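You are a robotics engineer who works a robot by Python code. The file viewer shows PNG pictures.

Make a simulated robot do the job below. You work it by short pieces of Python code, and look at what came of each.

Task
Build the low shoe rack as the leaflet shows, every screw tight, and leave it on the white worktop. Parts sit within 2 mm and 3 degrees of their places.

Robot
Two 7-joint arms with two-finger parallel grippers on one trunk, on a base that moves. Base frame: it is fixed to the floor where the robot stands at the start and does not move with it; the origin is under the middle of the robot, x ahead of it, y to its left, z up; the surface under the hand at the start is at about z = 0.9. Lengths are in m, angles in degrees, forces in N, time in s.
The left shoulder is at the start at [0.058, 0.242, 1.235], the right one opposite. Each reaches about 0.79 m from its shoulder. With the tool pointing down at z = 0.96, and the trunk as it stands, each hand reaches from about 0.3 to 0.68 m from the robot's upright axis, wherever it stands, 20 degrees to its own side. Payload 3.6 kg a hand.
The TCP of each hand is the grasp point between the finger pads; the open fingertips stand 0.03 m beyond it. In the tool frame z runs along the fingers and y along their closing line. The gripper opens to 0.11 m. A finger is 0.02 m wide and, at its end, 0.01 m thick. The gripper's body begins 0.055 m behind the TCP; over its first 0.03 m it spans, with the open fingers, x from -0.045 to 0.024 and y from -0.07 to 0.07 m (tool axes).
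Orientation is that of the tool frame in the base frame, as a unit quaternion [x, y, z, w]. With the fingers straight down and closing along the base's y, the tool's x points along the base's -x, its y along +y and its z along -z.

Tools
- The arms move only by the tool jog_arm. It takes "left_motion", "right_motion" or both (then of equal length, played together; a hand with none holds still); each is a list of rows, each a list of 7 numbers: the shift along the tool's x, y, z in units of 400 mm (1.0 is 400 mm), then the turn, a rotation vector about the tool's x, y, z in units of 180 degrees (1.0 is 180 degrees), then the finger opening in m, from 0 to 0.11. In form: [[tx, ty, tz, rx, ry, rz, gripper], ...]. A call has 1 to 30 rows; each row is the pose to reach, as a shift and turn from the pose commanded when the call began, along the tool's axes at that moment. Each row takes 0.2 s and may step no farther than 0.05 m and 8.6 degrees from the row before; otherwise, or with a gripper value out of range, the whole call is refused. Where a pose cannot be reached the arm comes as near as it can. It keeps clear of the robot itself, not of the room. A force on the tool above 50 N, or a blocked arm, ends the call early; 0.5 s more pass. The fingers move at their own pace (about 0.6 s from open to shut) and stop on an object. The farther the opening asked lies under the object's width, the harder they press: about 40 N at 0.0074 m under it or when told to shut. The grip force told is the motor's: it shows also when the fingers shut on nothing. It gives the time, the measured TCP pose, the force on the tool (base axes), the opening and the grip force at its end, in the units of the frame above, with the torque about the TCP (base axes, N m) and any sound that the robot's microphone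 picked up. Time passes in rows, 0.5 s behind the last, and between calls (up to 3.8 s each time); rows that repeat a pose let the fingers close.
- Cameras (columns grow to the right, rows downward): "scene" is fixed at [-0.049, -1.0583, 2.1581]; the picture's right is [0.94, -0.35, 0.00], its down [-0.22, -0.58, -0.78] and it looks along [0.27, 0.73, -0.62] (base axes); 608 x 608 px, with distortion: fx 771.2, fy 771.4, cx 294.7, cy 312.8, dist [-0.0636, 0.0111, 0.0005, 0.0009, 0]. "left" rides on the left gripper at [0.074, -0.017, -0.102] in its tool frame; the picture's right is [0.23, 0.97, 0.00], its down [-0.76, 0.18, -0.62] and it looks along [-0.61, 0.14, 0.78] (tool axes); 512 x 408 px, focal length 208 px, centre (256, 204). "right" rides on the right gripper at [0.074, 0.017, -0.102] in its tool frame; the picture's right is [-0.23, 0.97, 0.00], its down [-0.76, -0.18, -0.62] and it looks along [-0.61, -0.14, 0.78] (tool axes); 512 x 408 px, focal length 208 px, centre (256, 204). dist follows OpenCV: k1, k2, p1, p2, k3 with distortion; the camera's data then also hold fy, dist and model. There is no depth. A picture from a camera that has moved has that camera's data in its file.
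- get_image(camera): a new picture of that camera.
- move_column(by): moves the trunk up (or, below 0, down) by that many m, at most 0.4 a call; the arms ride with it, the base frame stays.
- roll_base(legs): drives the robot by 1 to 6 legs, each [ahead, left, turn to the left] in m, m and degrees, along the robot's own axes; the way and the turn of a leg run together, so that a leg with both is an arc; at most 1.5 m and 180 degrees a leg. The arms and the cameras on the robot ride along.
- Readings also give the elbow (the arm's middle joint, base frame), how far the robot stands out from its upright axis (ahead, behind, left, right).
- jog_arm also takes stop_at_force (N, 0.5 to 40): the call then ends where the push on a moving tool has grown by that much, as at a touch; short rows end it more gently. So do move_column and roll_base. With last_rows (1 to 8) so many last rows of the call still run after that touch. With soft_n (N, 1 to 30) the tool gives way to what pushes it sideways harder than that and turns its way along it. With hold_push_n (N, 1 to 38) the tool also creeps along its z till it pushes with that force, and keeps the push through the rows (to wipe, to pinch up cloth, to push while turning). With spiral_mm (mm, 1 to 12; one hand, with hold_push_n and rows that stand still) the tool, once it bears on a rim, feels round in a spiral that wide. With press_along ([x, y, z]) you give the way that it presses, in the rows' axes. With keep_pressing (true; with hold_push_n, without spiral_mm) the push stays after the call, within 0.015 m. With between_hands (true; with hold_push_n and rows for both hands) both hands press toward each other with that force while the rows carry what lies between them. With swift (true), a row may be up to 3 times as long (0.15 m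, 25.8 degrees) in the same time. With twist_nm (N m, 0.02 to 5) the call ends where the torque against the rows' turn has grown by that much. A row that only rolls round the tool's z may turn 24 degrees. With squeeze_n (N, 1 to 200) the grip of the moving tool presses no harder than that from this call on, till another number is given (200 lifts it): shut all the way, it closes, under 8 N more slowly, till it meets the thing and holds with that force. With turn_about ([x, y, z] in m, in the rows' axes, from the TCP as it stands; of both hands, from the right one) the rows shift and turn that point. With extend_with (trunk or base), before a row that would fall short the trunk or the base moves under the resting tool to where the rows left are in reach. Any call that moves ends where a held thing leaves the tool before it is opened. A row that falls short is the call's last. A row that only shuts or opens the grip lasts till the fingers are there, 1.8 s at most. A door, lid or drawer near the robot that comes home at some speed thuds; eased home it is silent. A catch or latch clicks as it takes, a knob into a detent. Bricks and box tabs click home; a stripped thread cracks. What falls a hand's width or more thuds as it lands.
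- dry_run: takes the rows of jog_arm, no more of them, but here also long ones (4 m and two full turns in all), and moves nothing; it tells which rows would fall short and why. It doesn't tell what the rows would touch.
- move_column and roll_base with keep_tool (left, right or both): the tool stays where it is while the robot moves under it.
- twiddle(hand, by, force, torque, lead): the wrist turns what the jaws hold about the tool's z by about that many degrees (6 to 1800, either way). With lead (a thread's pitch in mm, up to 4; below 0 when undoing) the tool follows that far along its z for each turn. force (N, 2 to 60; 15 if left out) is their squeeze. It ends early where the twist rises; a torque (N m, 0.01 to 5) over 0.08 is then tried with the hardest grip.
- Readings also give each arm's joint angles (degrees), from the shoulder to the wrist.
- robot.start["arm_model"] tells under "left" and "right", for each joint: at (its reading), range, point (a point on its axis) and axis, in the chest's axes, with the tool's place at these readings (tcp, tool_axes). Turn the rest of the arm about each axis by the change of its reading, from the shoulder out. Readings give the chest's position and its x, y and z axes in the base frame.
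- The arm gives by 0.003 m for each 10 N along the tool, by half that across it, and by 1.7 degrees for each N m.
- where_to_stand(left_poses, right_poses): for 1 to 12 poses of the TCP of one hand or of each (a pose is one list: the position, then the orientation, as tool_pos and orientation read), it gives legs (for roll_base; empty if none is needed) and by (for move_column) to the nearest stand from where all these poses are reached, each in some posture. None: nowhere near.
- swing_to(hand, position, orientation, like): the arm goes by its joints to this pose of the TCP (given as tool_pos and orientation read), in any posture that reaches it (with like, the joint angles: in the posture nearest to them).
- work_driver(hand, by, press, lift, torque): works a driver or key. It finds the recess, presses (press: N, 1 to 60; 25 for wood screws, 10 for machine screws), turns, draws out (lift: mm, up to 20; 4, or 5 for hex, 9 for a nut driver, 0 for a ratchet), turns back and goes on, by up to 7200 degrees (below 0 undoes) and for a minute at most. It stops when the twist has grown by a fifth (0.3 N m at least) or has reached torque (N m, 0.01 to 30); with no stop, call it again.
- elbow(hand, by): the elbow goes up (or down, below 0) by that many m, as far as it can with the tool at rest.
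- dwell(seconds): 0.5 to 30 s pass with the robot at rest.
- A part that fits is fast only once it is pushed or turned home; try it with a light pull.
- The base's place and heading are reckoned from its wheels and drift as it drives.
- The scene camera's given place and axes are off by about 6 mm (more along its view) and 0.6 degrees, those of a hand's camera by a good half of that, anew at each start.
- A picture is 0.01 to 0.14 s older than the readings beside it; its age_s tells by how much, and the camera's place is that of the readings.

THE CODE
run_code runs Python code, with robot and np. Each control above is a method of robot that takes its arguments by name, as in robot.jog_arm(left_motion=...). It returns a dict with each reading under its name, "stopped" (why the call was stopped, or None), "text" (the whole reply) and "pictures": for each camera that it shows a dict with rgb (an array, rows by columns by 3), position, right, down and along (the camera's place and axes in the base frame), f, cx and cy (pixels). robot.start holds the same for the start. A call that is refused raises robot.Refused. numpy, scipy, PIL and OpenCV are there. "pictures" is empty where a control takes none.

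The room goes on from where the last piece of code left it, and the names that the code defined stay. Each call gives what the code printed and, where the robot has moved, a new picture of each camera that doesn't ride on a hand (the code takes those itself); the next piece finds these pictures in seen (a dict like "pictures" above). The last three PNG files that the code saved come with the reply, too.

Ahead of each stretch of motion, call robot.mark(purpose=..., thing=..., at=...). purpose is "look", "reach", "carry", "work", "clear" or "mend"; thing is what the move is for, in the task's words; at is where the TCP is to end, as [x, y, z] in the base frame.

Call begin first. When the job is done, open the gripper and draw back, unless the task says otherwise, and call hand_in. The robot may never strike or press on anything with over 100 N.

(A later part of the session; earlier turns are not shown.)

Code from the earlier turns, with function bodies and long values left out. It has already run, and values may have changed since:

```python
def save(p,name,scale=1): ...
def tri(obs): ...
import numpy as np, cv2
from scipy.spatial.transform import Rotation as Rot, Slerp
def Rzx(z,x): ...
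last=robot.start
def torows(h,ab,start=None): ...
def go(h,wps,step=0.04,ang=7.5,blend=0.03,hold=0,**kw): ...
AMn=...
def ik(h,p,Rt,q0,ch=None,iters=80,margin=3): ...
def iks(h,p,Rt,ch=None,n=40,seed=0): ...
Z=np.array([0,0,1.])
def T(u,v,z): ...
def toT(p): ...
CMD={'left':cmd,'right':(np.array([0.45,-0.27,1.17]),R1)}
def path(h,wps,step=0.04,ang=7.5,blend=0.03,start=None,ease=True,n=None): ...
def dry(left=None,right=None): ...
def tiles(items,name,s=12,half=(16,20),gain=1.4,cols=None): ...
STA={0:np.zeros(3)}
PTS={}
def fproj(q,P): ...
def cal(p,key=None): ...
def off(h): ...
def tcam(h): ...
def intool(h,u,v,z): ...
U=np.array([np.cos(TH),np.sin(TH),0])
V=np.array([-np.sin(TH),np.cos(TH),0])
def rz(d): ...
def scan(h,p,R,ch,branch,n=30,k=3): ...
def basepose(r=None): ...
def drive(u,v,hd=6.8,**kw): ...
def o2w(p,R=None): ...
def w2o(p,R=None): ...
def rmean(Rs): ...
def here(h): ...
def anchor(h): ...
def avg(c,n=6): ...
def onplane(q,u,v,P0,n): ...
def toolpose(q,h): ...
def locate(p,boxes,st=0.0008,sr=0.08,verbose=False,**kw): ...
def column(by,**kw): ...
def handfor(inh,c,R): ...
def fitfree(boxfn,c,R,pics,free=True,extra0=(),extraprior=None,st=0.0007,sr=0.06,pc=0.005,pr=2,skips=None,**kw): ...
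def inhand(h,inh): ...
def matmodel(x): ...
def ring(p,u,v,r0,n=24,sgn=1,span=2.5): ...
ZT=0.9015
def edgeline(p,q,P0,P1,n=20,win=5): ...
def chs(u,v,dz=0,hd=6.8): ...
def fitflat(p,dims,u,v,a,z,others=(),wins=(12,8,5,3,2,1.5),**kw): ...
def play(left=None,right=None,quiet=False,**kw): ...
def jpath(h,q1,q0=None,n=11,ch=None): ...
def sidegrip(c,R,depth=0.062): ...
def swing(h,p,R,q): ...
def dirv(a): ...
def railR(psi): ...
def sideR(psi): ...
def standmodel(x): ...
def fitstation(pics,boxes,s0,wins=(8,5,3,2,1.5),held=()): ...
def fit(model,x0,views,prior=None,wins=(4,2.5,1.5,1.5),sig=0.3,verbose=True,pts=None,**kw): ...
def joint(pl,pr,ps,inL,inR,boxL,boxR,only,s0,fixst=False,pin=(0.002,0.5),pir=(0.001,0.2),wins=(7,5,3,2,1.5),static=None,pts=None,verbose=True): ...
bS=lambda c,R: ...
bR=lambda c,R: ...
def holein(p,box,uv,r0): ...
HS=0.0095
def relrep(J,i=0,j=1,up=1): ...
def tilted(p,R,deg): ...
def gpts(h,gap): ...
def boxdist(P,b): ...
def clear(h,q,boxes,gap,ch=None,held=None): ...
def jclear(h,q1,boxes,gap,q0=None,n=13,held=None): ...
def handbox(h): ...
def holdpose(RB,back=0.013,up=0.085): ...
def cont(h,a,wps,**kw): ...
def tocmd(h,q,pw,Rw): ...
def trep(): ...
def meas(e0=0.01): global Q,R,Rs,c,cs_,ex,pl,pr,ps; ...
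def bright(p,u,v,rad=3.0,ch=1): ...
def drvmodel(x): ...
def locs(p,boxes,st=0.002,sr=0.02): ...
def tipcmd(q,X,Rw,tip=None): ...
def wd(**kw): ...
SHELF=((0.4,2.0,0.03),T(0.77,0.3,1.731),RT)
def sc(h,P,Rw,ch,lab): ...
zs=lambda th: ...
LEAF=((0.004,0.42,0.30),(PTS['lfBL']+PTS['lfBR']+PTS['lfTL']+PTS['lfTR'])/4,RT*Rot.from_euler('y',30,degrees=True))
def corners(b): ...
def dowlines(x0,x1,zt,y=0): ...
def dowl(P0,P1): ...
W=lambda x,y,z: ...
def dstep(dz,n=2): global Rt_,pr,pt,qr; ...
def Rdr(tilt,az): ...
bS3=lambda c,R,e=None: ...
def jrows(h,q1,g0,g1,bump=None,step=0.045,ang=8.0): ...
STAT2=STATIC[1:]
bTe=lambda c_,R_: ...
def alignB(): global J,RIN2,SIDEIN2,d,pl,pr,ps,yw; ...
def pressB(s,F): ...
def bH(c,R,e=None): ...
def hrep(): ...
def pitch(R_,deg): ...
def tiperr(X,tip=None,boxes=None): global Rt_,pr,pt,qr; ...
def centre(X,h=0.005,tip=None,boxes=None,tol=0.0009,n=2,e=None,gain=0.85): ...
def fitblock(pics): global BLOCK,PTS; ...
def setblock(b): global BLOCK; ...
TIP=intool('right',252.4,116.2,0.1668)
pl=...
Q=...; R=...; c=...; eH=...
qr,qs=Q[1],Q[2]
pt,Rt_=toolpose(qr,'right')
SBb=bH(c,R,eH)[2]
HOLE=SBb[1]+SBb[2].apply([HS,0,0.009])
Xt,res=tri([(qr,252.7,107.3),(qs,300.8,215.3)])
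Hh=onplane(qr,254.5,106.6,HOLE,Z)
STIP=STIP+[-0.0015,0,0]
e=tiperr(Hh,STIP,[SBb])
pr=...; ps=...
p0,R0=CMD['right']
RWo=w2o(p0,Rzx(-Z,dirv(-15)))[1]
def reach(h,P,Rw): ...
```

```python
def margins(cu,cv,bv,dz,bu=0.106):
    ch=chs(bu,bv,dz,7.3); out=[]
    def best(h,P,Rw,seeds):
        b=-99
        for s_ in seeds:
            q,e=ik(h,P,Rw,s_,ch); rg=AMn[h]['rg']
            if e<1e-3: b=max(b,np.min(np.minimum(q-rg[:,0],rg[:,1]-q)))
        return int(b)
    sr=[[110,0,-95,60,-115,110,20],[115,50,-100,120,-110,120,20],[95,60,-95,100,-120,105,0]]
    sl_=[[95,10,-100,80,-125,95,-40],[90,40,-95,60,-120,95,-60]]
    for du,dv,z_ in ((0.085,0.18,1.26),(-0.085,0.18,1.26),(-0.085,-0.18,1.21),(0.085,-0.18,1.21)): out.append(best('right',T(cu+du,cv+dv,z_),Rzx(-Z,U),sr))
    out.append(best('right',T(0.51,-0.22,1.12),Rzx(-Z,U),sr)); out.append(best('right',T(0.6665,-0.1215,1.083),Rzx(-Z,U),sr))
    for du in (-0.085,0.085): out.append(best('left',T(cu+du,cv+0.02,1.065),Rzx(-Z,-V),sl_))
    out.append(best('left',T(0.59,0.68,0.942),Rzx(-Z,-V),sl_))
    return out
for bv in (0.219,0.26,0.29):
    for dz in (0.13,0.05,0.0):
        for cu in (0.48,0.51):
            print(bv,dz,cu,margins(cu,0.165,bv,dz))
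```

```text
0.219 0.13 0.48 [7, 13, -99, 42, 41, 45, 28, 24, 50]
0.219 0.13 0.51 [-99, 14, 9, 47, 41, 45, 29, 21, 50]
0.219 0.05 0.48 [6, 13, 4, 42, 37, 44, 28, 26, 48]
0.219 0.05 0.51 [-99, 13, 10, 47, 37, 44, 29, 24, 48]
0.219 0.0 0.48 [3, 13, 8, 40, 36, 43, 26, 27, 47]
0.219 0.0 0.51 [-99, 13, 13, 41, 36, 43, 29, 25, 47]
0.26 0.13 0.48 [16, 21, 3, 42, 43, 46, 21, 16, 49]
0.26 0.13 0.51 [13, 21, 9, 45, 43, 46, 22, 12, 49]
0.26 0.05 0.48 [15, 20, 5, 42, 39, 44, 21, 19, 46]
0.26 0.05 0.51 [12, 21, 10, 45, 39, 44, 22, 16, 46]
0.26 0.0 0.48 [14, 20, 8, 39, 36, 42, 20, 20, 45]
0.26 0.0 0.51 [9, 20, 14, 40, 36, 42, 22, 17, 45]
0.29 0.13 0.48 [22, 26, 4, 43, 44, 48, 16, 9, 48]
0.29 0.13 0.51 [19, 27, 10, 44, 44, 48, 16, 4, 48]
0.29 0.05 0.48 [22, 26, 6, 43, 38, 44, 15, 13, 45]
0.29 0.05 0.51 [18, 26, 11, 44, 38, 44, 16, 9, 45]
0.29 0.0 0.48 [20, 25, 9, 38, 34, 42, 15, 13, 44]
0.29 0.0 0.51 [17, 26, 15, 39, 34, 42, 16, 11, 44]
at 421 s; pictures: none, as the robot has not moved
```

```python
pm=p0+0.16*dirv(-85)-0.115*Z
a=path('right',[(p0+0.022*Z,None),(p0+0.022*Z+0.10*dirv(-88),RWo),(p0+0.145*dirv(-87)-0.02*Z,RWo),(pm,RWo)],step=0.04,blend=0.015)
held=np.array([[x,y,z] for x,y,z in ((0,0,0.1),(0,0,0.135),(0,0,0.17),(-0.04,0,0.062),(0.028,0,0.062),(-0.02,0.02,0.05),(-0.02,-0.02,0.05),(0.02,-0.02,0.05))])
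q=last['right_joint angles']; mn=[]
for p_,R_,g in a:
    q,e=ik('right',p_,R_,q); mn.append(clear('right',q,bH(c,R,eH)+[SHELF],0.042,held=held))
print(np.round(np.array(mn)[:,2:].T,3)); assert np.min(mn[1:])>0.012
robot.mark(purpose='clear',thing='screw in the second side',at=[float(x) for x in pm])
r=play(right=a)
pr=avg('right',16); ps=avg('scene',16); pl=avg('left')
c,R,eH,Q=fitfree(bH,c,R,[(pl,[0,1,2]),(pr,[0,1,2]),(ps,[0,1,2])],extra0=eH,extraprior=[0.004,0.006],wins=(4,3,2,1.5),st=0.0012); hrep()
SBb=bH(c,R,eH)[2]; HOLE=SBb[1]+SBb[2].apply([HS,0,0.009])
u_,v_=fproj(Q[1],HOLE[None])[0]; print(u_,v_); save(pr,'r.png',2)
tiles([(pr,u_,v_)],'a.png',s=30,half=(14,14),gain=1.2)
u2,v2=fproj(Q[2],HOLE[None])[0]; print(u2,v2)
tiles([(ps,u2,v2)],'b.png',s=30,half=(10,10),gain=1.5)
pt,Rt_=toolpose(Q[0],'left'); HIN=(Rt_.inv().apply(c-pt),Rt_.inv()*R); print(HIN[0],HIN[1].as_matrix())
```

```text
[[0.013 0.017 0.017 0.016 0.038 0.043 0.028 0.024]
 [0.059 0.055 0.052 0.058 0.075 0.104 0.137 0.153]]
t 423.2 stopped: None
  right [0.4862 0.0935 1.3325] [ 0.998 -0.07  -0.002  0.003] F [-0.4, -0.6, -2.3] M [0.0, -0.02, 0.02] gap 0.0417 40.0 q [115.1, 44.6, -89.4, 111.2, -111.7, 124.1, 40.6]
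  | right joints allow a turn about the tool's z of: [150.0, -210.0]
right cmd [0.4841 0.093  1.3302] meas-cmd [2.0574 0.4799 2.3467] [-0.3264  0.253   0.1653]
  view 0 box 0 e4:16:+0.10 e6:16:+0.29 e7:8:-0.18
  view 1 box 0 e2:10:+0.08 e4:45:-0.02 e5:55:+0.17 e6:27:-0.07 e9:2:-0.03
  view 1 box 1 e0:5:+0.25 e6:33:-0.24 e9:4:-0.70 e11:4:+0.69
  view 1 box 2 e0:13:-0.02 e1:32:+0.17 e4:6:+0.05 e5:11:-0.03 e7:28:+0.15 e8:2:+1.07 e10:4:-0.04
  view 2 box 0 e2:15:+0.34 e4:25:+0.19 e5:38:+0.38 e6:24:-0.40 e9:4:+0.12
  view 2 box 1 e0:32:-0.13 e4:35:-0.30 e5:51:-0.10 e6:45:-0.13 e8:4:+0.17 e11:4:-0.13
  view 2 box 2 e3:18:+0.06 e4:5:+0.14 e5:34:-0.79 e7:35:-0.13 e8:3:-1.15
 shift(uvz) [ 0.3253  0.7627 -1.004 ] rot [0.2533 0.0747 0.0119] extra [-0.009   0.0008] sd [0.83 0.86 1.09] [0.07 0.06 0.17]
   pn [0.67 0.44 0.  ] [ 0.011  0.013 -0.004]
   pn [-0.17 -0.55  0.38] [-0.02  -0.001  0.013]
   pn [-1.43  0.19 -0.92] [-0.003  0.005  0.007]
H [0.4648 0.1806 1.0898] axis [-0.0829 -0.2162] yaws [np.float64(54.83), np.float64(55.35), np.float64(54.87)]
125.75161007196704 232.82273163116864
tile origin 111 218 scale 30
300.9707593058553 222.20817568367744
tile origin 290 212 scale 30
[0.0166 0.0004 0.0166] [[ 0.0051 -1.      0.0003]
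 [ 0.001   0.0003  1.    ]
 [-1.     -0.0051  0.001 ]]
at 423 s; pictures: scene, r.png, a.png, b.png
```

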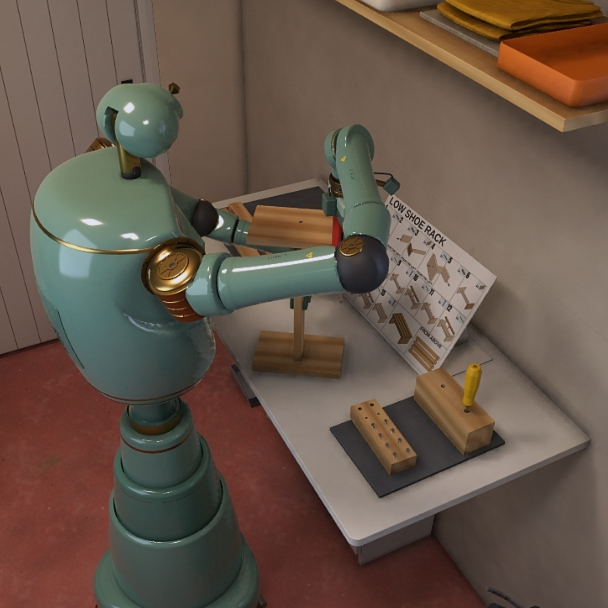

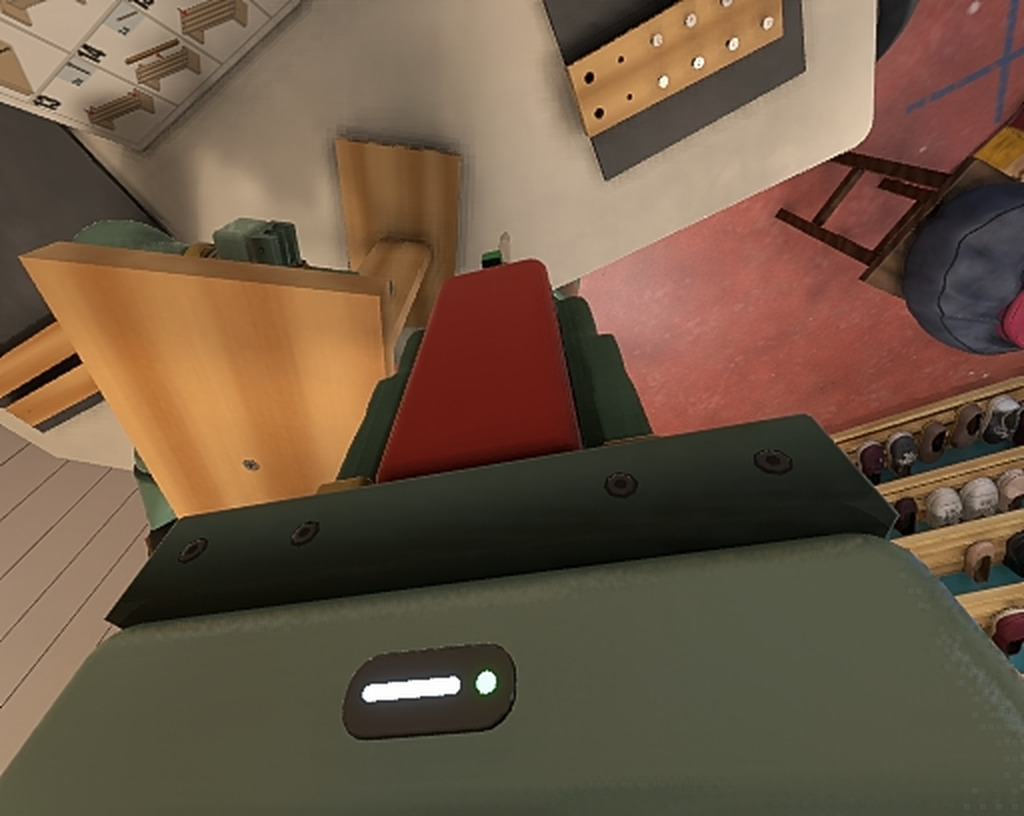

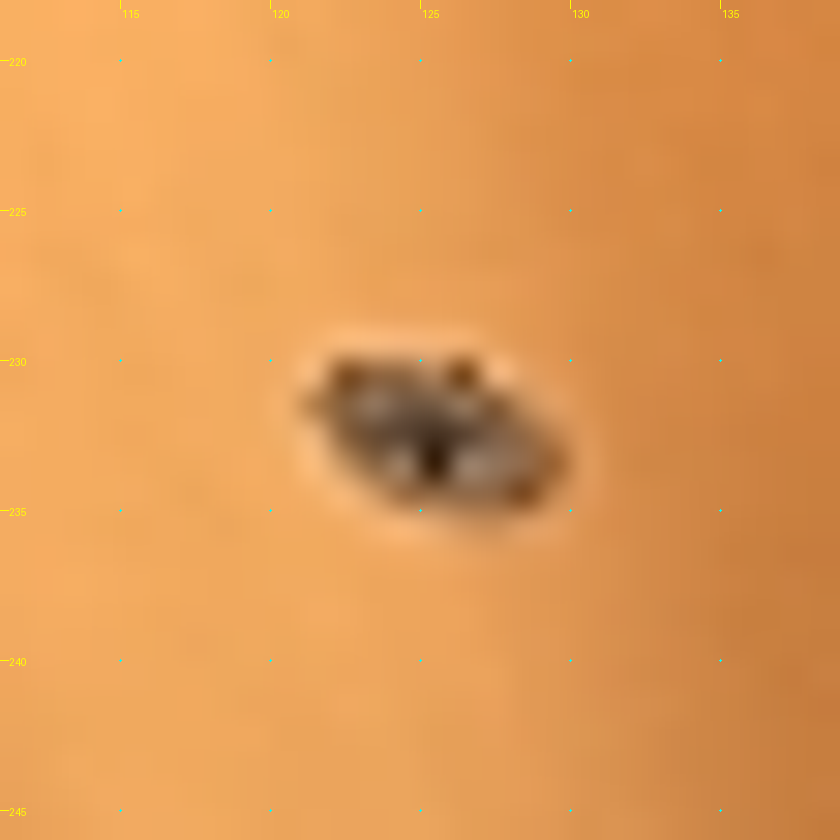

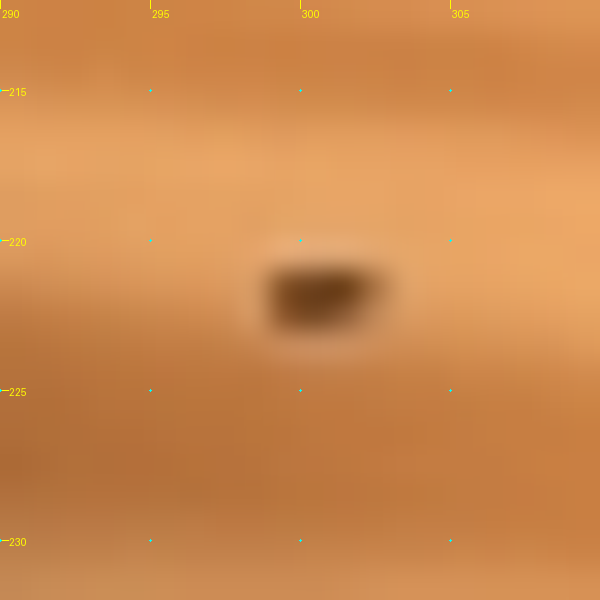

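```python
RHf=Rot.from_matrix(np.stack([Z,V,-U],1)); cHf=T(0.505,0.160,ZT+0.0595)
DV=0.045; DZ=-0.11
pE,RE=w2o(*handfor(HIN,cHf-DV*V+(0.013-DZ)*Z,RHf)); pL,RL=CMD['left']
yawL=90-54.83; N=20
ss=lambda x: np.clip(x,0,1)**2*(3-2*np.clip(x,0,1))
def prof(n,i0,i1):
    w=np.zeros(n); k=i1-i0; w[i0:i1]=np.minimum(1,np.minimum(np.arange(1,k+1),np.arange(k,0,-1))/2.0); return np.cumsum(w)/w.sum()
fy=prof(N,1,8); fp=prof(N,5,20); fx=prof(N,1,20)
Rend=rz(yawL)*RL*Rot.from_euler('y',-90,degrees=True); dR=Rend.inv()*RE; print(np.degrees(dR.as_rotvec()))
al=[]
for i in range(N):
    P=pL+(pE-pL)*fx[i]; P[2]=np.interp(i,[0,2,6,12,19],[pL[2]+0.008,pL[2]+0.02,pL[2]+0.032,pL[2]+0.032,pE[2]])
    al.append((P,rz(yawL*fy[i])*RL*Rot.from_euler('y',-90*fp[i],degrees=True)*Rot.from_rotvec(dR.as_rotvec()*fx[i]),0.0))
p0,R0=CMD['right']; RW=Rzx(-Z,dirv(-10))
pf,Rf=w2o(PTS['f2']-DV*V+(0.02-DZ)*Z-RW.apply(TIP),RW)
ar=path('right',[(pf,Rf)],step=0.035)
al=[(pL,RL,0.0)]*2+al
d=dry(left=al,right=ar)
ql=last['left_joint angles']; q=last['right_joint angles']
for i,(p_,R_,g) in enumerate(al):
    p2,R2,g2=ar[min(i,len(ar)-1)]
    ql,e=ik('left',p_,R_,ql); q,e2=ik('right',p2,R2,q); pw,Rw=o2w(p_,R_); B_=bH(pw+Rw.apply(HIN[0]),Rw*HIN[1],eH); K=np.vstack([corners(b) for b in B_])
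    print(np.round(ql),round(e,4),'low %.3f leaf %.3f minu %.3f'%(K[:,2].min()-ZT,boxdist(K,LEAF).min(),(K@U).min()),'right',np.round(clear('right',q,B_[2:],0.042,held=held),3),'left',np.round(clear('left',ql,B_[1:]+[LEAF],0.018),3))
```

```text
[-0.0153  0.1615 -0.2206]
every row is in reach
[  45.   12.  -60.   58.  -80.  106. -135.] 0.0001 low -0.001 leaf 0.097 minu 0.344 right [0.03] left [0.11  0.105 0.111]
[  45.   12.  -60.   58.  -80.  106. -135.] 0.0001 low -0.001 leaf 0.097 minu 0.344 right [0.055] left [0.11  0.105 0.111]
[  45.   13.  -60.   60.  -79.  105. -133.] 0.0002 low 0.007 leaf 0.096 minu 0.344 right [0.077] left [0.109 0.105 0.115]
[  43.   14.  -57.   64.  -79.  100. -129.] 0.0 low 0.013 leaf 0.095 minu 0.345 right [0.093] left [0.11  0.105 0.124]
[  39.   16.  -54.   71.  -78.   92. -121.] 0.0 low 0.019 leaf 0.093 minu 0.349 right [0.115] left [0.11  0.105 0.14 ]
[  36.   17.  -51.   77.  -78.   84. -115.] 0.0 low 0.022 leaf 0.093 minu 0.353 right [0.145] left [0.11  0.105 0.155]
[  32.   18.  -48.   82.  -78.   76. -110.] 0.0 low 0.025 leaf 0.094 minu 0.359 right [0.18] left [0.11  0.105 0.168]
[  30.   20.  -47.   89.  -82.   67. -100.] 0.0001 low 0.024 leaf 0.096 minu 0.365 right [0.187] left [0.11  0.105 0.179]
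[ 30.  23. -49.  97. -90.  57. -85.] 0.0 low 0.021 leaf 0.102 minu 0.373 right [0.162] left [0.11  0.105 0.193]
[ 34.  25. -53. 101. -99.  53. -71.] 0.0001 low 0.017 leaf 0.097 minu 0.379 right [0.138] left [0.109 0.105 0.198]
[  38.   25.  -57.  102. -106.   54.  -62.] 0.0 low 0.015 leaf 0.096 minu 0.381 right [0.12] left [0.11  0.105 0.2  ]
[  43.   25.  -60.  103. -113.   58.  -54.] 0.0 low 0.016 leaf 0.094 minu 0.383 right [0.109] left [0.11  0.105 0.202]
[  48.   24.  -64.  104. -119.   62.  -48.] 0.0 low 0.019 leaf 0.092 minu 0.385 right [0.107] left [0.11  0.105 0.205]
[  52.   22.  -67.  103. -124.   67.  -43.] 0.0 low 0.024 leaf 0.092 minu 0.386 right [0.104] left [0.11  0.105 0.207]
[  57.   20.  -70.  102. -128.   72.  -40.] 0.0 low 0.032 leaf 0.092 minu 0.388 right [0.096] left [0.11  0.105 0.21 ]
[  62.   17.  -74.  100. -130.   78.  -38.] 0.0 low 0.041 leaf 0.093 minu 0.390 right [0.096] left [0.11  0.105 0.212]
[  66.   14.  -77.   98. -132.   83.  -37.] 0.0 low 0.052 leaf 0.096 minu 0.392 right [0.1] left [0.11  0.105 0.214]
[  70.   11.  -80.   94. -133.   88.  -36.] 0.0 low 0.065 leaf 0.101 minu 0.393 right [0.097] left [0.11  0.105 0.215]
[  74.    7.  -84.   91. -133.   93.  -37.] 0.0 low 0.080 leaf 0.107 minu 0.395 right [0.094] left [0.109 0.105 0.217]
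[  77.    3.  -87.   86. -133.   98.  -38.] 0.0 low 0.096 leaf 0.113 minu 0.397 right [0.089] left [0.101 0.105 0.218]
[  80.   -2.  -90.   81. -133.  102.  -40.] 0.0 low 0.113 leaf 0.121 minu 0.398 right [0.088] left [0.093 0.105 0.219]
[  82.   -4.  -92.   78. -132.  104.  -41.] 0.0 low 0.122 leaf 0.124 minu 0.399 right [0.089] left [0.089 0.105 0.22 ]
at 423 s; pictures: scene
```

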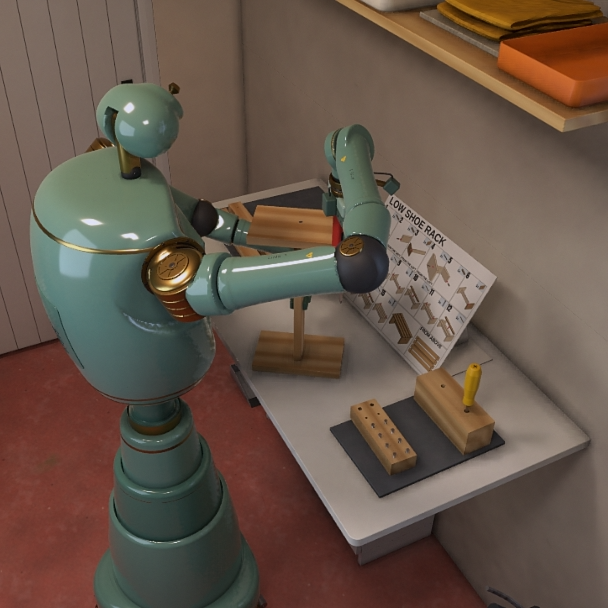

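```python
robot.mark(purpose='carry',thing='rail with both sides (stand it upright)',at=[float(x) for x in w2o(handfor(HIN,cHf,RHf)[0])])
r=play(left=al,right=ar)
ok=r['stopped'] is None and abs(r['left_finger_gap']-0.0177)<0.002 and r['left_wrist_force'][2]<-6
if ok:
    b0,h0=basepose(); bu,bv=toT(b0)[:2]
    r=drive(bu,bv+DV,h0)
    s0=STA[4].copy(); ST=5; STA[5]=s0; anchor('left'); anchor('right')
pl=avg('left'); pr=avg('right'); ps=avg('scene'); save(pl,'l.png',2); save(pr,'r.png',2)
```

```text
Traceback (most recent call last):
  File "code179", line 2, in <module>
    r=play(left=al,right=ar)
  File "code58", line 9, in play
    r=upd(robot.jog_arm(**args,**kw))
          ~~~~~~~~~~~~~^^^^^^^^^^^^^
Refused: row 9 steps farther than a row can; nothing moved
at 423 s; pictures: scene
```

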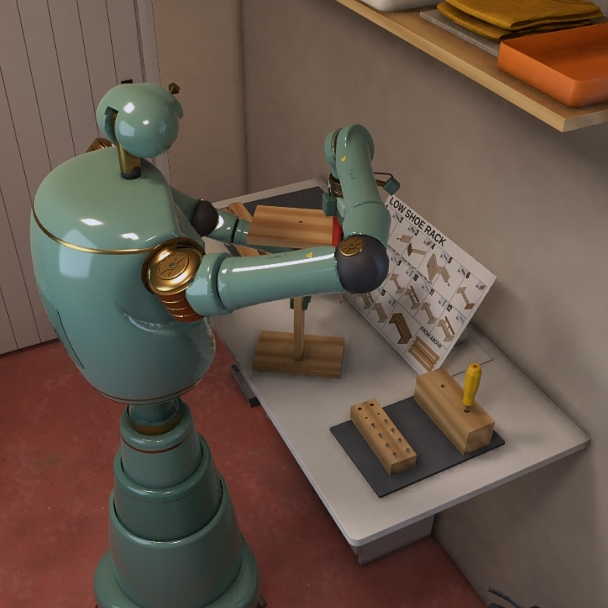

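```python
al2=[(pL,RL,0.0)]*2+path('left',[(p_,R_,0.0) for p_,R_,g in al[2:]],step=0.03,ang=6.5,blend=0.0)
print(len(al2),max(np.degrees((al2[i][1].inv()*al2[i+1][1]).magnitude()) for i in range(len(al2)-1)))
low=[]
for p_,R_,g in al2[3:]:
    pw,Rw=o2w(p_,R_); low.append(np.vstack([corners(b) for b in bH(pw+Rw.apply(HIN[0]),Rw*HIN[1],eH)])[:,2].min()-ZT)
print(np.round(low,3)); assert min(low)>0.008
r=play(left=al2,right=ar)
ok=r['stopped'] is None and abs(r['left_finger_gap']-0.0177)<0.002 and r['left_wrist_force'][2]<-6
if ok:
    b0,h0=basepose(); bu,bv=toT(b0)[:2]
    r=drive(bu,bv+DV,h0)
    s0=STA[4].copy(); ST=5; STA[5]=s0; anchor('left'); anchor('right')
pl=avg('left'); pr=avg('right'); ps=avg('scene'); save(pl,'l.png',2); save(pr,'r.png',2)
```

```text
22 6.2364760676123066
[0.018 0.022 0.025 0.024 0.022 0.019 0.016 0.015 0.017 0.02  0.026 0.034 0.043 0.054 0.067 0.081 0.097 0.114 0.122]
t 428.7 stopped: None
  left [0.4898 0.1938 1.0978] [ 0.748 -0.664  0.003  0.002] F [0.9, -0.1, -7.5] M [0.13, 0.04, 0.0] gap 0.0177 40.0 q [81.2, -3.3, -91.7, 79.2, -133.3, 104.5, -40.5]
  right [ 0.5067 -0.1126  1.2513] [ 1.    -0.029 -0.002 -0.001] F [-0.5, -0.6, -3.0] M [-0.02, 0.04, -0.02] gap 0.0417 39.9 q [113.8, 76.0, -101.1, 111.8, -122.5, 120.6, 5.3]
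  | left joints allow a turn about the tool's z of: [140.0, -230.0]
  | right joints allow a turn about the tool's z of: [170.0, -180.0]
left cmd [0.4919 0.1923 1.1006] meas-cmd [-2.0886  1.5396 -2.7567] [-0.1042 -0.1264  0.017 ]
right cmd [ 0.5073 -0.1127  1.2514] meas-cmd [-0.6264  0.1489 -0.0732] [ 0.1209  0.2258 -0.1326]
t 430.2 stopped: None
  left [0.4844 0.2371 1.0977] [ 0.747 -0.664  0.003  0.002] F [0.5, -0.1, -6.4] M [0.15, 0.03, 0.01] gap 0.0177 39.8 q [81.2, -3.3, -91.7, 79.2, -133.3, 104.6, -40.6]
  right [ 0.5007 -0.069   1.2517] [ 1.    -0.029 -0.002 -0.001] F [0.4, -0.4, -3.3] M [-0.01, 0.03, 0.0] gap 0.0417 39.5 q [113.9, 76.1, -101.1, 111.8, -122.6, 120.8, 5.2]
base [0.1069 0.2633 0.    ] 7.3 [0.0881, 0.2746, 1.3687] [0.9911, 0.1287, -0.0349]
left cmd [0.4824 0.2354 1.1006] meas-cmd [ 2.0114  1.7396 -2.8567] [-0.1045 -0.1266 -0.0591]
right cmd [ 0.4978 -0.0696  1.2514] meas-cmd [2.8736 0.6489 0.3268] [ 0.1209  0.2258 -0.1326]
at 430 s; pictures: scene, l.png, r.png
```

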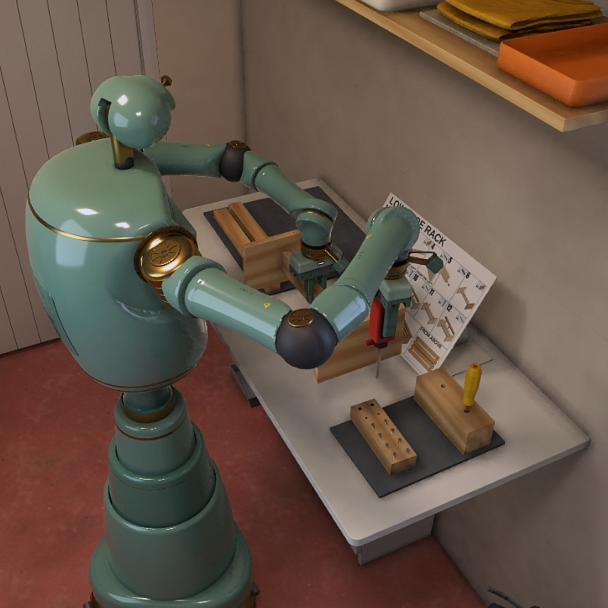

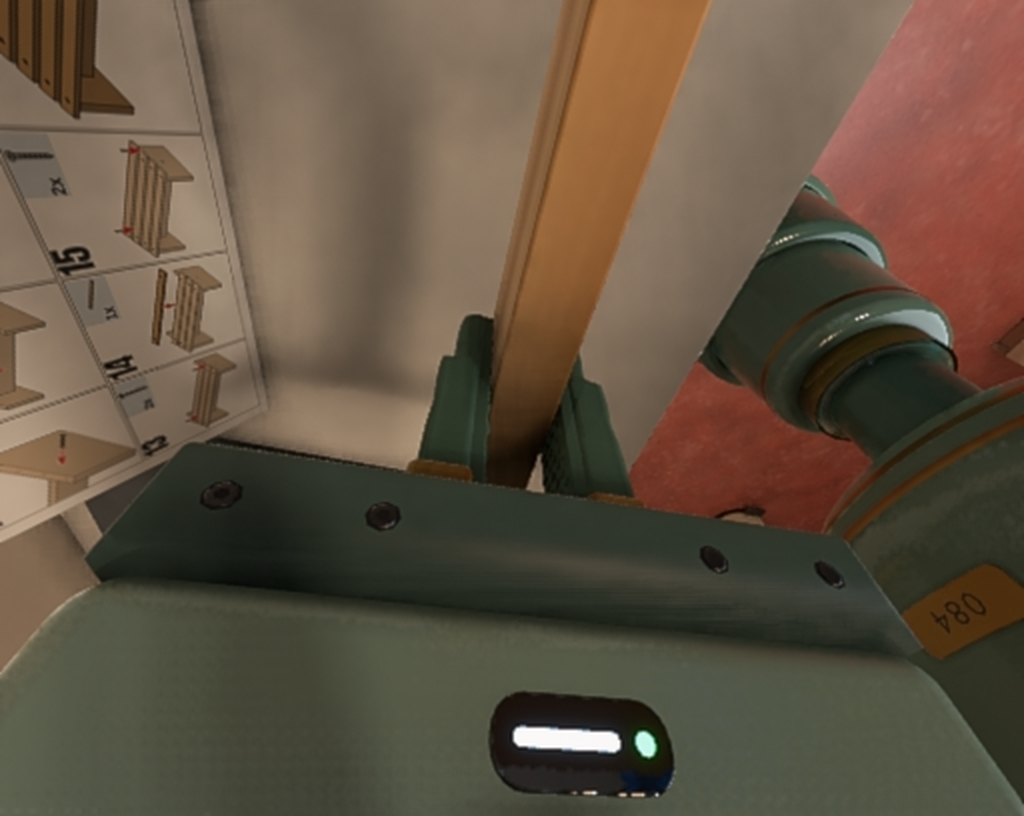

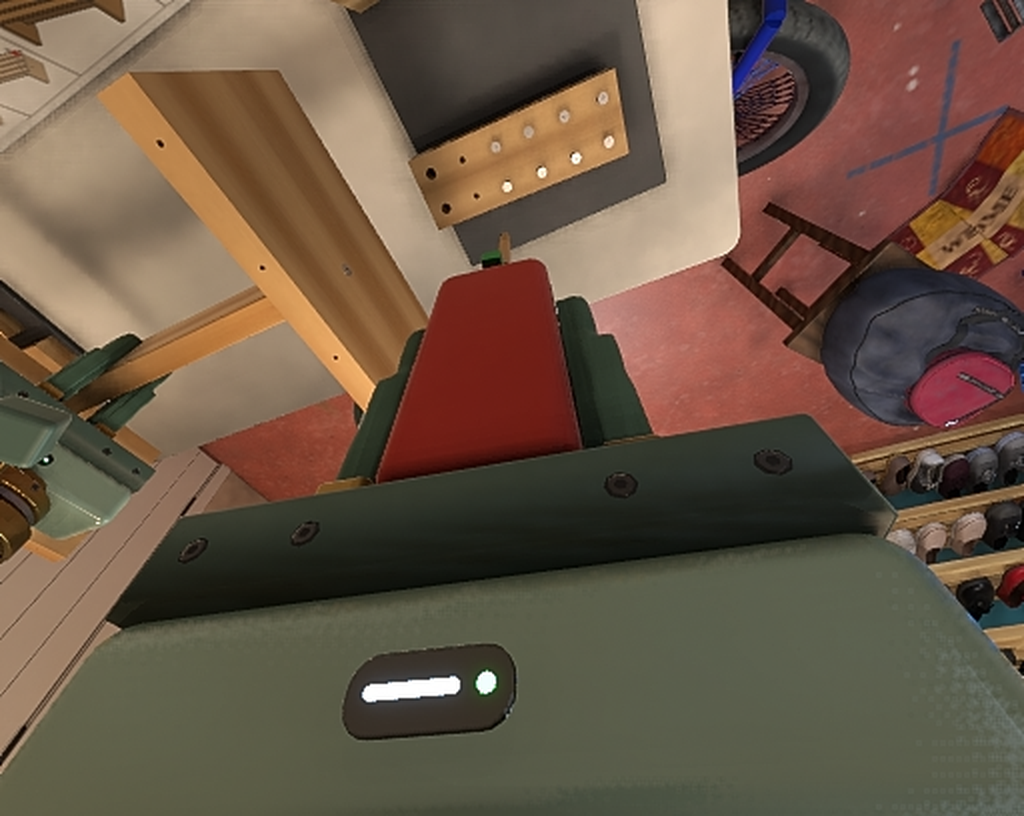

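```python
bHe=lambda c_,R_: bH(c_,R_,eH)
J=joint(pl,pr,ps,HIN,None,bHe,None,([0],[0,2,5],[0,1,2,5,6]),STA[5],pin=(0.001,0.5),static=STAT2,wins=(6,4,3,2,1.5))
STA[5]=J['st']; HIN=J['inL']; _,c,R=J['B'][0]
print(toT(c),np.degrees(toT((R*RHf.inv()).as_rotvec())),[np.round(corners(b)[:,2].min()-ZT,4) for b in J['B'][1:3]])
pt,Rt_=toolpose(J['Q'][1],'right'); print('tip',toT(pt+Rt_.apply(TIP)),toT(PTS['f2']))
```

```text
view 0 box 0 e4:22:+0.25 e6:17:+0.09 e7:14:-0.28
  view 1 box 0 e4:34:+0.30 e6:34:+1.18 e7:35:-0.03
  view 1 box 2 e1:32:-0.59 e5:46:-0.02 e6:44:+0.00 e7:41:+0.14 e10:4:-0.01
  view 1 box 5 e1:15:-0.05 e3:15:-0.00 e5:45:-0.11 e10:8:-0.74 e11:9:-0.41
  view 2 box 0 e3:9:-0.47 e5:24:-0.32 e6:4:+0.30 e7:10:+0.16 e11:4:+0.05
  view 2 box 1 e1:23:-0.09 e2:1:-0.36 e4:11:-0.03 e6:36:-0.07 e7:34:+0.05 e10:4:-0.01
  view 2 box 2 e1:27:+0.03 e2:6:-0.26 e3:13:-0.31 e5:51:-0.10 e6:1:-0.35 e7:6:-0.04 e9:1:+1.16
  view 2 box 5 e0:12:+0.64 e1:15:+0.07 e3:15:-0.21 e4:44:-0.08 e5:41:+0.21 e7:44:+0.08 e8:9:-0.05 e9:9:+0.04 e10:9:+0.18
  view 2 box 6 e0:2:+0.20 e1:1:+0.81 e3:1:-1.07 e4:42:-0.07 e5:25:+0.43 e7:37:+0.70 e8:7:+0.09 e9:5:+0.33 e10:1:-0.49
station [-4.7491  2.1341] -0.06393993506730582 sd [0.7943 1.3335]
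  pnL [ 0.22 -0.91  1.4 ] [-0.01 -0.03  0.01] sd [0.74 0.83 0.63] [0.07 0.07 0.07]
  pnR [-0.22  0.92  0.65] [ 0.    0.05 -0.01] sd [0.74 0.83 0.45] [0.06 0.06 0.07]
  pnS [-0.93 -0.55  0.72] [0.   0.   0.01] sd [0.67 0.83 0.95] [0.02 0.02 0.02]
  dL [ 0.95 -0.08  0.39] [-0.11  0.6   0.09] sd [0.83 0.14 0.52] [0.13 0.1  0.11]
  dR [0. 0. 0.] [0. 0. 0.] sd [1. 1. 1.] [0.2 0.2 0.2]
[0.5063 0.1618 1.0815] [-0.6239 -0.0292 -0.1784] [np.float64(0.1175), np.float64(0.1223)]
tip [ 0.4833 -0.1261  1.0867] [ 0.4832 -0.1276  0.9546]
at 430 s; pictures: none, as the robot has not moved
```

```python
r=column(-0.106); anchor('left'); anchor('right')
pl=avg('left'); pr=avg('right'); ps=avg('scene')
J=joint(pl,pr,ps,HIN,None,bHe,None,([0],[0,2,5],[0,1,2,5,6]),STA[5],fixst=True,pin=(0.0007,0.2),static=STAT2,wins=(5,3,2,1.5),verbose=False)
HIN=J['inL']; _,c,R=J['B'][0]; print(toT(c),np.degrees(toT((R*RHf.inv()).as_rotvec())),[np.round(corners(b)[:,2].min()-ZT,4) for b in J['B'][1:3]])
ce=np.r_[c[:2],ZT+0.0595]; Re=Rot.from_rotvec(np.radians(0.3)*V)*RHf if False else RHf
pg,Rg=tocmd('left',J['Q'][0],*handfor(HIN,ce,RHf))
a=path('left',[(pg+0.003*Z,Rg,0.0)],n=3); a=cont('left',a,[(pg-0.0032*Z,Rg,0.0)],n=4)
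r=play(left=a)
```

```text
t 432.1 stopped: None
  left [0.4845 0.2383 0.9936] [ 0.747 -0.664  0.004  0.002] F [-1.8, 0.2, -7.1] M [0.12, 0.03, -0.04] gap 0.0177 40.1 q [96.1, -4.4, -105.6, 84.1, -113.3, 88.0, -28.5]
  right [ 0.5006 -0.0668  1.1471] [ 1.    -0.029 -0.002 -0.001] F [-0.6, 0.7, -3.3] M [0.0, 0.01, -0.02] gap 0.0417 40.3 q [90.4, 78.7, -70.0, 116.0, -131.9, 131.5, 0.6]
[0.1078, 0.2788, 1.2631] [0.9878, 0.1284, -0.0885] [-0.376, 0.387]
left cmd [0.4852 0.2373 0.9914] meas-cmd [-0.7177  1.0035  2.2005] [-0.1483 -0.0937 -0.0154]
right cmd [ 0.5013 -0.0701  1.1463] meas-cmd [-0.69    3.2632  0.8476] [0.0007 0.0659 0.0153]
station [-4.7277  2.1403] -0.06375298799328895 sd [0.0991 0.0993]
  pnL [ 0.81 -0.16  0.22] [ 0.01 -0.03  0.  ] sd [0.31 0.62 0.56] [0.07 0.07 0.06]
  pnR [1.32 0.78 1.07] [ 0.01 -0.02 -0.  ] sd [0.36 0.39 0.39] [0.06 0.06 0.05]
  pnS [-0.74 -0.6   0.44] [-0.  0.  0.] sd [0.68 0.8  0.94] [0.02 0.02 0.02]
  dL [0.12 0.07 0.23] [ 0.01 -0.02  0.09] sd [0.59 0.12 0.4 ] [0.1  0.1  0.07]
  dR [0. 0. 0.] [0. 0. 0.] sd [1. 1. 1.] [0.2 0.2 0.2]
[0.5062 0.1629 0.9766] [-0.7366 -0.1276 -0.2425] [np.float64(0.012), np.float64(0.0175)]
t 433.8 stopped: None
  left [0.4832 0.2384 0.9754] [ 0.748 -0.664 -0.002  0.001] F [0.9, 0.0, -2.0] M [0.37, 0.26, -0.05] gap 0.0177 39.8 q [94.2, -5.2, -107.0, 82.4, -113.8, 87.1, -28.6]
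  | left joints allow a turn about the tool's z of: [140.0, -220.0]
left cmd [0.4848 0.2379 0.975 ] meas-cmd [-1.6211  0.5141  0.4029] [-0.2053  0.2288 -0.2037]
at 434 s; pictures: scene
```

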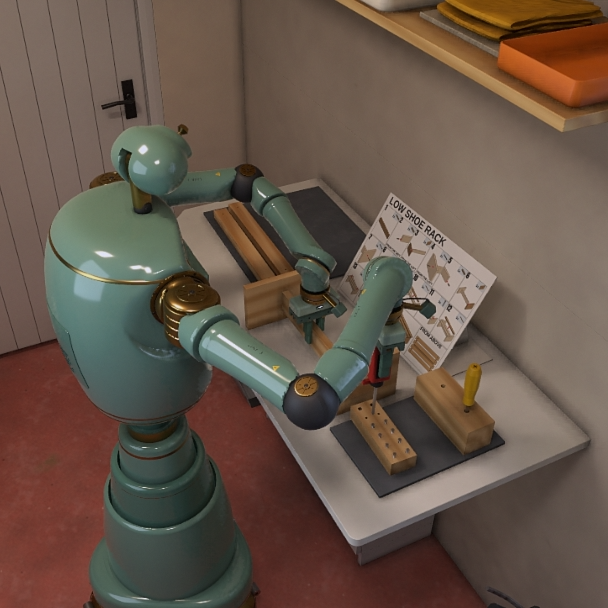

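```python
pL,RL=CMD['left']; RS=Rzx(-Z,-V)
pm,Rm=w2o(T(0.535,0.52,1.06),rz(-2.8)*RS)
a=[(pL,RL,0.04)]; a=cont('left',a,[(pL+0.095*Z,None,0.046),(pL+0.115*Z+0.10*V+0.01*U,Rm,0.05),(pm+0.025*Z-0.06*V,Rm),(pm,Rm,0.05)],step=0.045,blend=0.02)
ql=last['left_joint angles']; mn=[]; HB=bH(np.r_[c[:2],ZT+0.0595],RHf,eH)
for p_,R_,g in a:
    ql,e=ik('left',p_,R_,ql); mn.append(clear('left',ql,HB+[LEAF],g))
print(np.round(mn,3).T); d=dry(left=a); assert 'every row' in d['text']
robot.mark(purpose='reach',thing='first slat',at=[float(x) for x in w2o(T(0.535,0.665,0.954))])
r=play(left=a)
pl=avg('left',12); pr=avg('right'); ps=avg('scene'); save(pl,'l.png',2); save(pr,'r.png',2)
ql_=cal(pl); uv=fproj(ql_,np.array([PTS['h1R'],PTS['h2R']])); tiles([(pl,*uv[0]),(pl,*uv[1])],'a.png',s=20,half=(13,13),gain=1.1)
```

```text
[[0.01  0.011 0.026 0.054 0.062 0.068 0.068 0.073 0.098 0.133 0.165 0.181]
 [0.109 0.111 0.127 0.126 0.084 0.047 0.027 0.027 0.058 0.098 0.138 0.143]
 [0.104 0.115 0.144 0.178 0.214 0.251 0.287 0.325 0.364 0.403 0.437 0.452]
 [0.156 0.162 0.182 0.194 0.194 0.192 0.188 0.183 0.181 0.188 0.2   0.208]]
every row is in reach
t 437.3 stopped: None
  left [0.4734 0.5769 1.0581] [ 0.73  -0.683  0.001  0.001] F [-0.3, 0.5, -0.1] M [0.0, -0.03, 0.02] gap 0.0497 0.2 q [112.1, 52.0, -113.9, 112.5, -111.1, 91.3, -63.0]
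  | left joints allow a turn about the tool's z of: [110.0, -260.0]
left cmd [0.4738 0.5781 1.06  ] meas-cmd [-0.3707 -1.1832 -1.9   ] [-0.162  -0.0057 -0.2537]
tile origin 261 67 scale 20
tile origin 199 74 scale 20
at 437 s; pictures: scene, l.png, r.png, a.png
```

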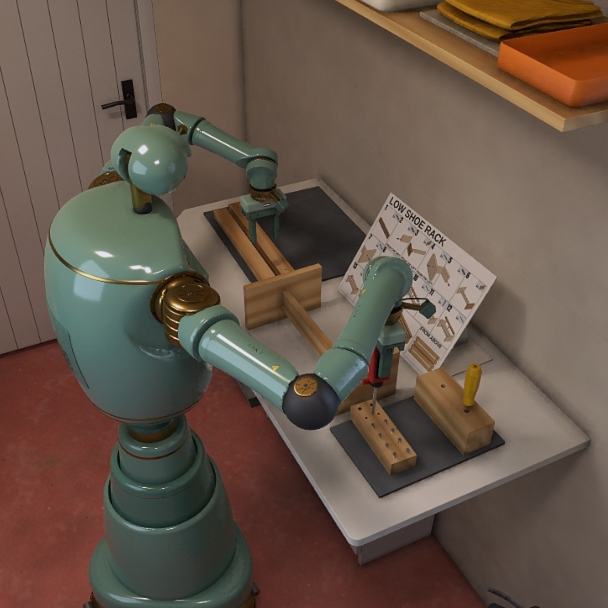

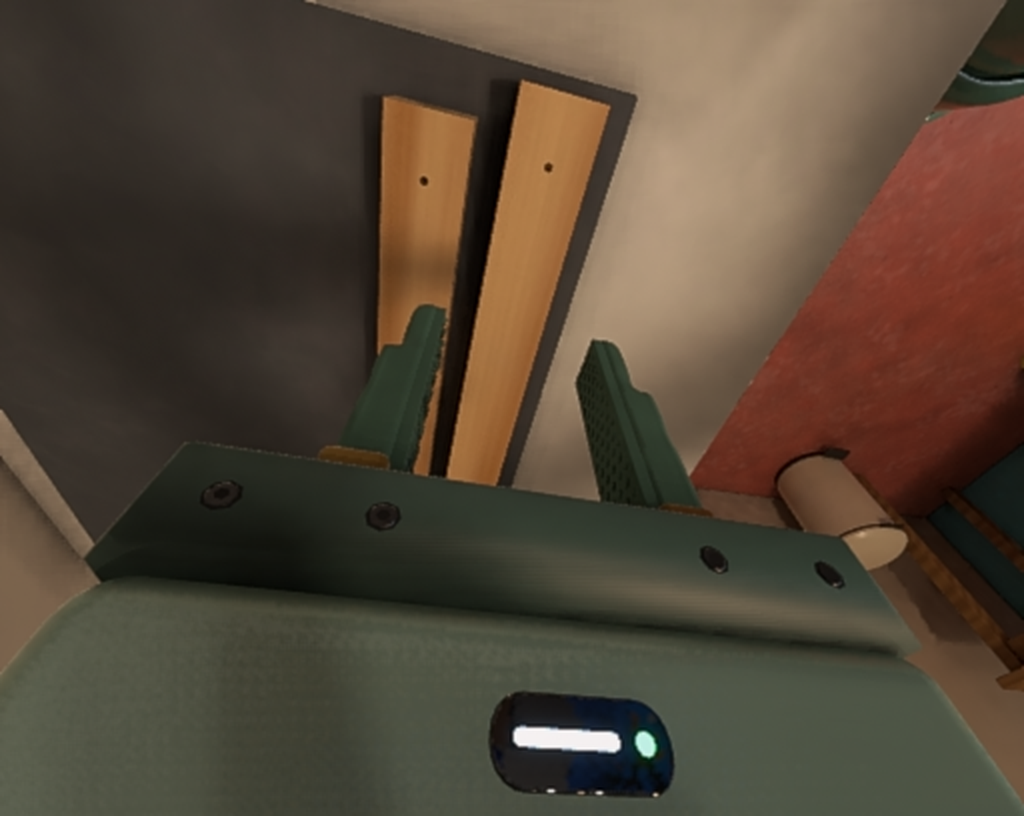

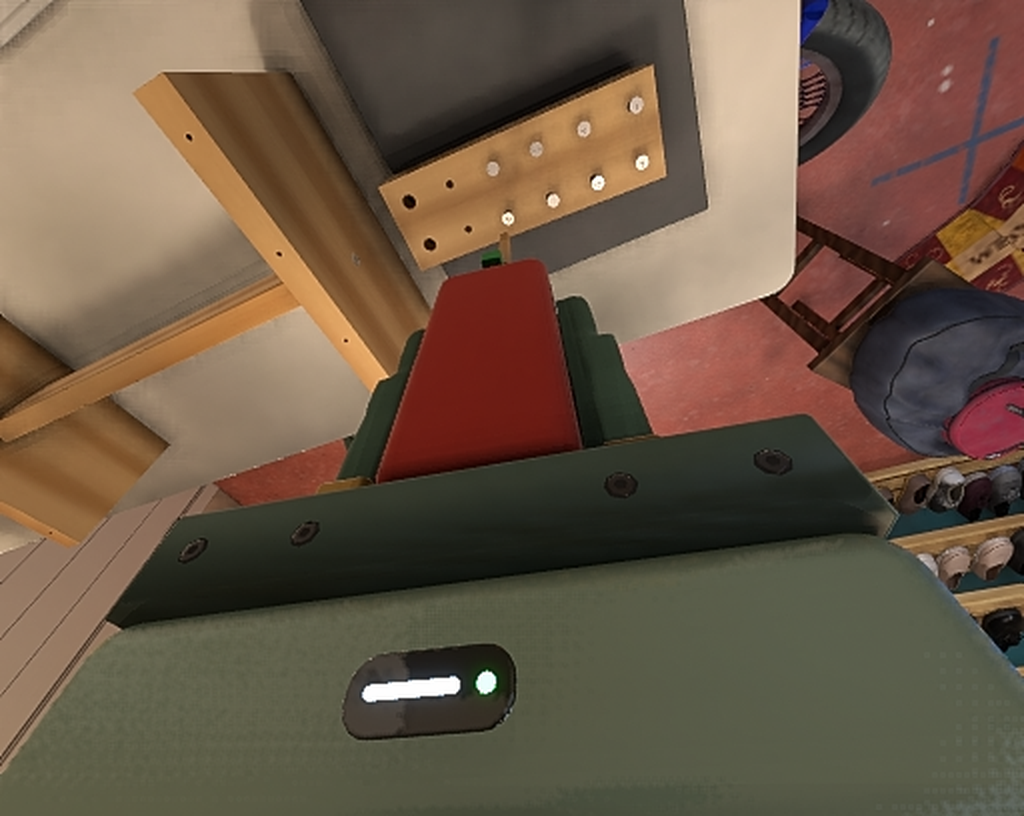

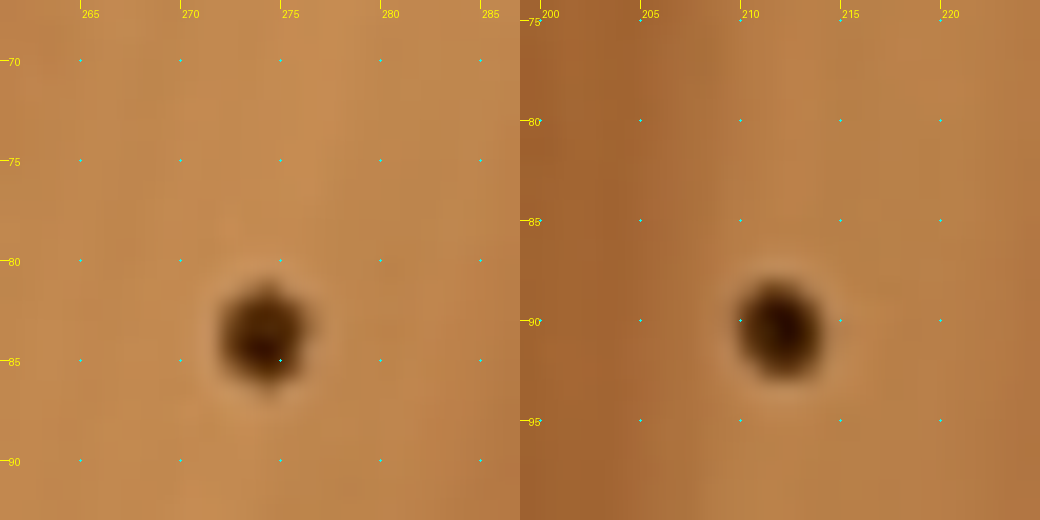

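```python
import inspect
ps=avg('scene',8); pl=avg('left',8); pr=avg('right',8)
save(ps,'s.png',2); save(pl,'l.png',2); save(pr,'r.png',2)
import os; print(sorted(os.listdir('.')))
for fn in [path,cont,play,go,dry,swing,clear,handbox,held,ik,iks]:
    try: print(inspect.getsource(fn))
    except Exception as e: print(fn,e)
```

```text
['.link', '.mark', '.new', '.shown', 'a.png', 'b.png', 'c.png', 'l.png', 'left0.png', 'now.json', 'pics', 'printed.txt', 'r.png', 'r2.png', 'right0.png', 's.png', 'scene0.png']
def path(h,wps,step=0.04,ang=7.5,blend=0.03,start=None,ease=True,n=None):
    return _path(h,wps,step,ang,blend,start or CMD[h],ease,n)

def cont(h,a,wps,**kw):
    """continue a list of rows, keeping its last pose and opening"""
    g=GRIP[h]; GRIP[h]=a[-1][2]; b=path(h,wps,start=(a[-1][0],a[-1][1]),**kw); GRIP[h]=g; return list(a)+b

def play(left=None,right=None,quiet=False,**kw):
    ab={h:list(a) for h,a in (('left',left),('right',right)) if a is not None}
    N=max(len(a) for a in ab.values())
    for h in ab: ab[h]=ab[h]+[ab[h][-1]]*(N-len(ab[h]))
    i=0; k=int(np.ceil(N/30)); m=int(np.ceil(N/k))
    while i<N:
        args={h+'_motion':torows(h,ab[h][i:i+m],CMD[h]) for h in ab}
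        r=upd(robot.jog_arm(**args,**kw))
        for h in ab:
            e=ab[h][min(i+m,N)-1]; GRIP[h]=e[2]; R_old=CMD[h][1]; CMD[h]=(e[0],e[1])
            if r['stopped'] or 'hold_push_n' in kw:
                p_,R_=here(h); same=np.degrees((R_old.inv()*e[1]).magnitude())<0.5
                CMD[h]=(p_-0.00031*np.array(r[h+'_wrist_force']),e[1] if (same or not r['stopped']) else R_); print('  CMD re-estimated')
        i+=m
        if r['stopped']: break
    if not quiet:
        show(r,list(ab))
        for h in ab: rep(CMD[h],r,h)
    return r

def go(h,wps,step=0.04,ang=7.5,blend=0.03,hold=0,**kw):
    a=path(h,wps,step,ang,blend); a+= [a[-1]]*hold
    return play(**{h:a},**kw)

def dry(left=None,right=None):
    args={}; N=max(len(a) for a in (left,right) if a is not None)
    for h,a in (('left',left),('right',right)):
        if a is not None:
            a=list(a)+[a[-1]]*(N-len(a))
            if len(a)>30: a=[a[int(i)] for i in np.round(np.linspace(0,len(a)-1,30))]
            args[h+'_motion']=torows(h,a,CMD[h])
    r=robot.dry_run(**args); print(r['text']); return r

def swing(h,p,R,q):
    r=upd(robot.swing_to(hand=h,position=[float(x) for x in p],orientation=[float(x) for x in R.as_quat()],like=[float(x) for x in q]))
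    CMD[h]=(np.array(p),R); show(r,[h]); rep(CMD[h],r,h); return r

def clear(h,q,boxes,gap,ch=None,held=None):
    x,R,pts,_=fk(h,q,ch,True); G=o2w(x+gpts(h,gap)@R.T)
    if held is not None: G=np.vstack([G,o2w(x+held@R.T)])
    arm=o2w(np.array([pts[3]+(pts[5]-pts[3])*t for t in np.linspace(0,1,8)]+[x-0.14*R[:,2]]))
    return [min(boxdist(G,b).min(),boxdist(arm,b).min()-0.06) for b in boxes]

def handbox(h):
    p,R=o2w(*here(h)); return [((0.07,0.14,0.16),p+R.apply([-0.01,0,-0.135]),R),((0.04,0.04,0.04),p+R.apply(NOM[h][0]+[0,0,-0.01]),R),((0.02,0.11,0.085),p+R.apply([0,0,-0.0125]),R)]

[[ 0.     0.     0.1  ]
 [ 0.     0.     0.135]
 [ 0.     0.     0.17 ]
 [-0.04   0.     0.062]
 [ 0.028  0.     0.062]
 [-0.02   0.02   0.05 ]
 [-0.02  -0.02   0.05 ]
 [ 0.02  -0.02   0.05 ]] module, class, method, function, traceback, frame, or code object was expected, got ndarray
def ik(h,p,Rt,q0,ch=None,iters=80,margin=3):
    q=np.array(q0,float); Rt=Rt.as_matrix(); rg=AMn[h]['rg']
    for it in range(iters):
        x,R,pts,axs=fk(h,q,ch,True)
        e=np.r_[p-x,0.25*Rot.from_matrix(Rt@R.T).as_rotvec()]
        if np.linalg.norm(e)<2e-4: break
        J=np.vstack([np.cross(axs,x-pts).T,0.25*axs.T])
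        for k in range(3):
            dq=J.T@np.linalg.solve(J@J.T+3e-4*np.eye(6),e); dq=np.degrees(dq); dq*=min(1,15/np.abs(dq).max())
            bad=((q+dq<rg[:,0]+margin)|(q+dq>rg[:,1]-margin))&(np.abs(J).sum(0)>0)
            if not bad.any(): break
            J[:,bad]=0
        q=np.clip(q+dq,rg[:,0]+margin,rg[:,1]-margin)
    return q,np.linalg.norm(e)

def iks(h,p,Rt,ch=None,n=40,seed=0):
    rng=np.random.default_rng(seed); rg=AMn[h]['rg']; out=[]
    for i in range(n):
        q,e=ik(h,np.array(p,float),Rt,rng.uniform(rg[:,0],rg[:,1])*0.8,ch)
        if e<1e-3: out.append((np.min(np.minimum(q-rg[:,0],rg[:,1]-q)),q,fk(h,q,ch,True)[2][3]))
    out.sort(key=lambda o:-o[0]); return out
at 437 s; pictures: s.png, l.png, r.png
```

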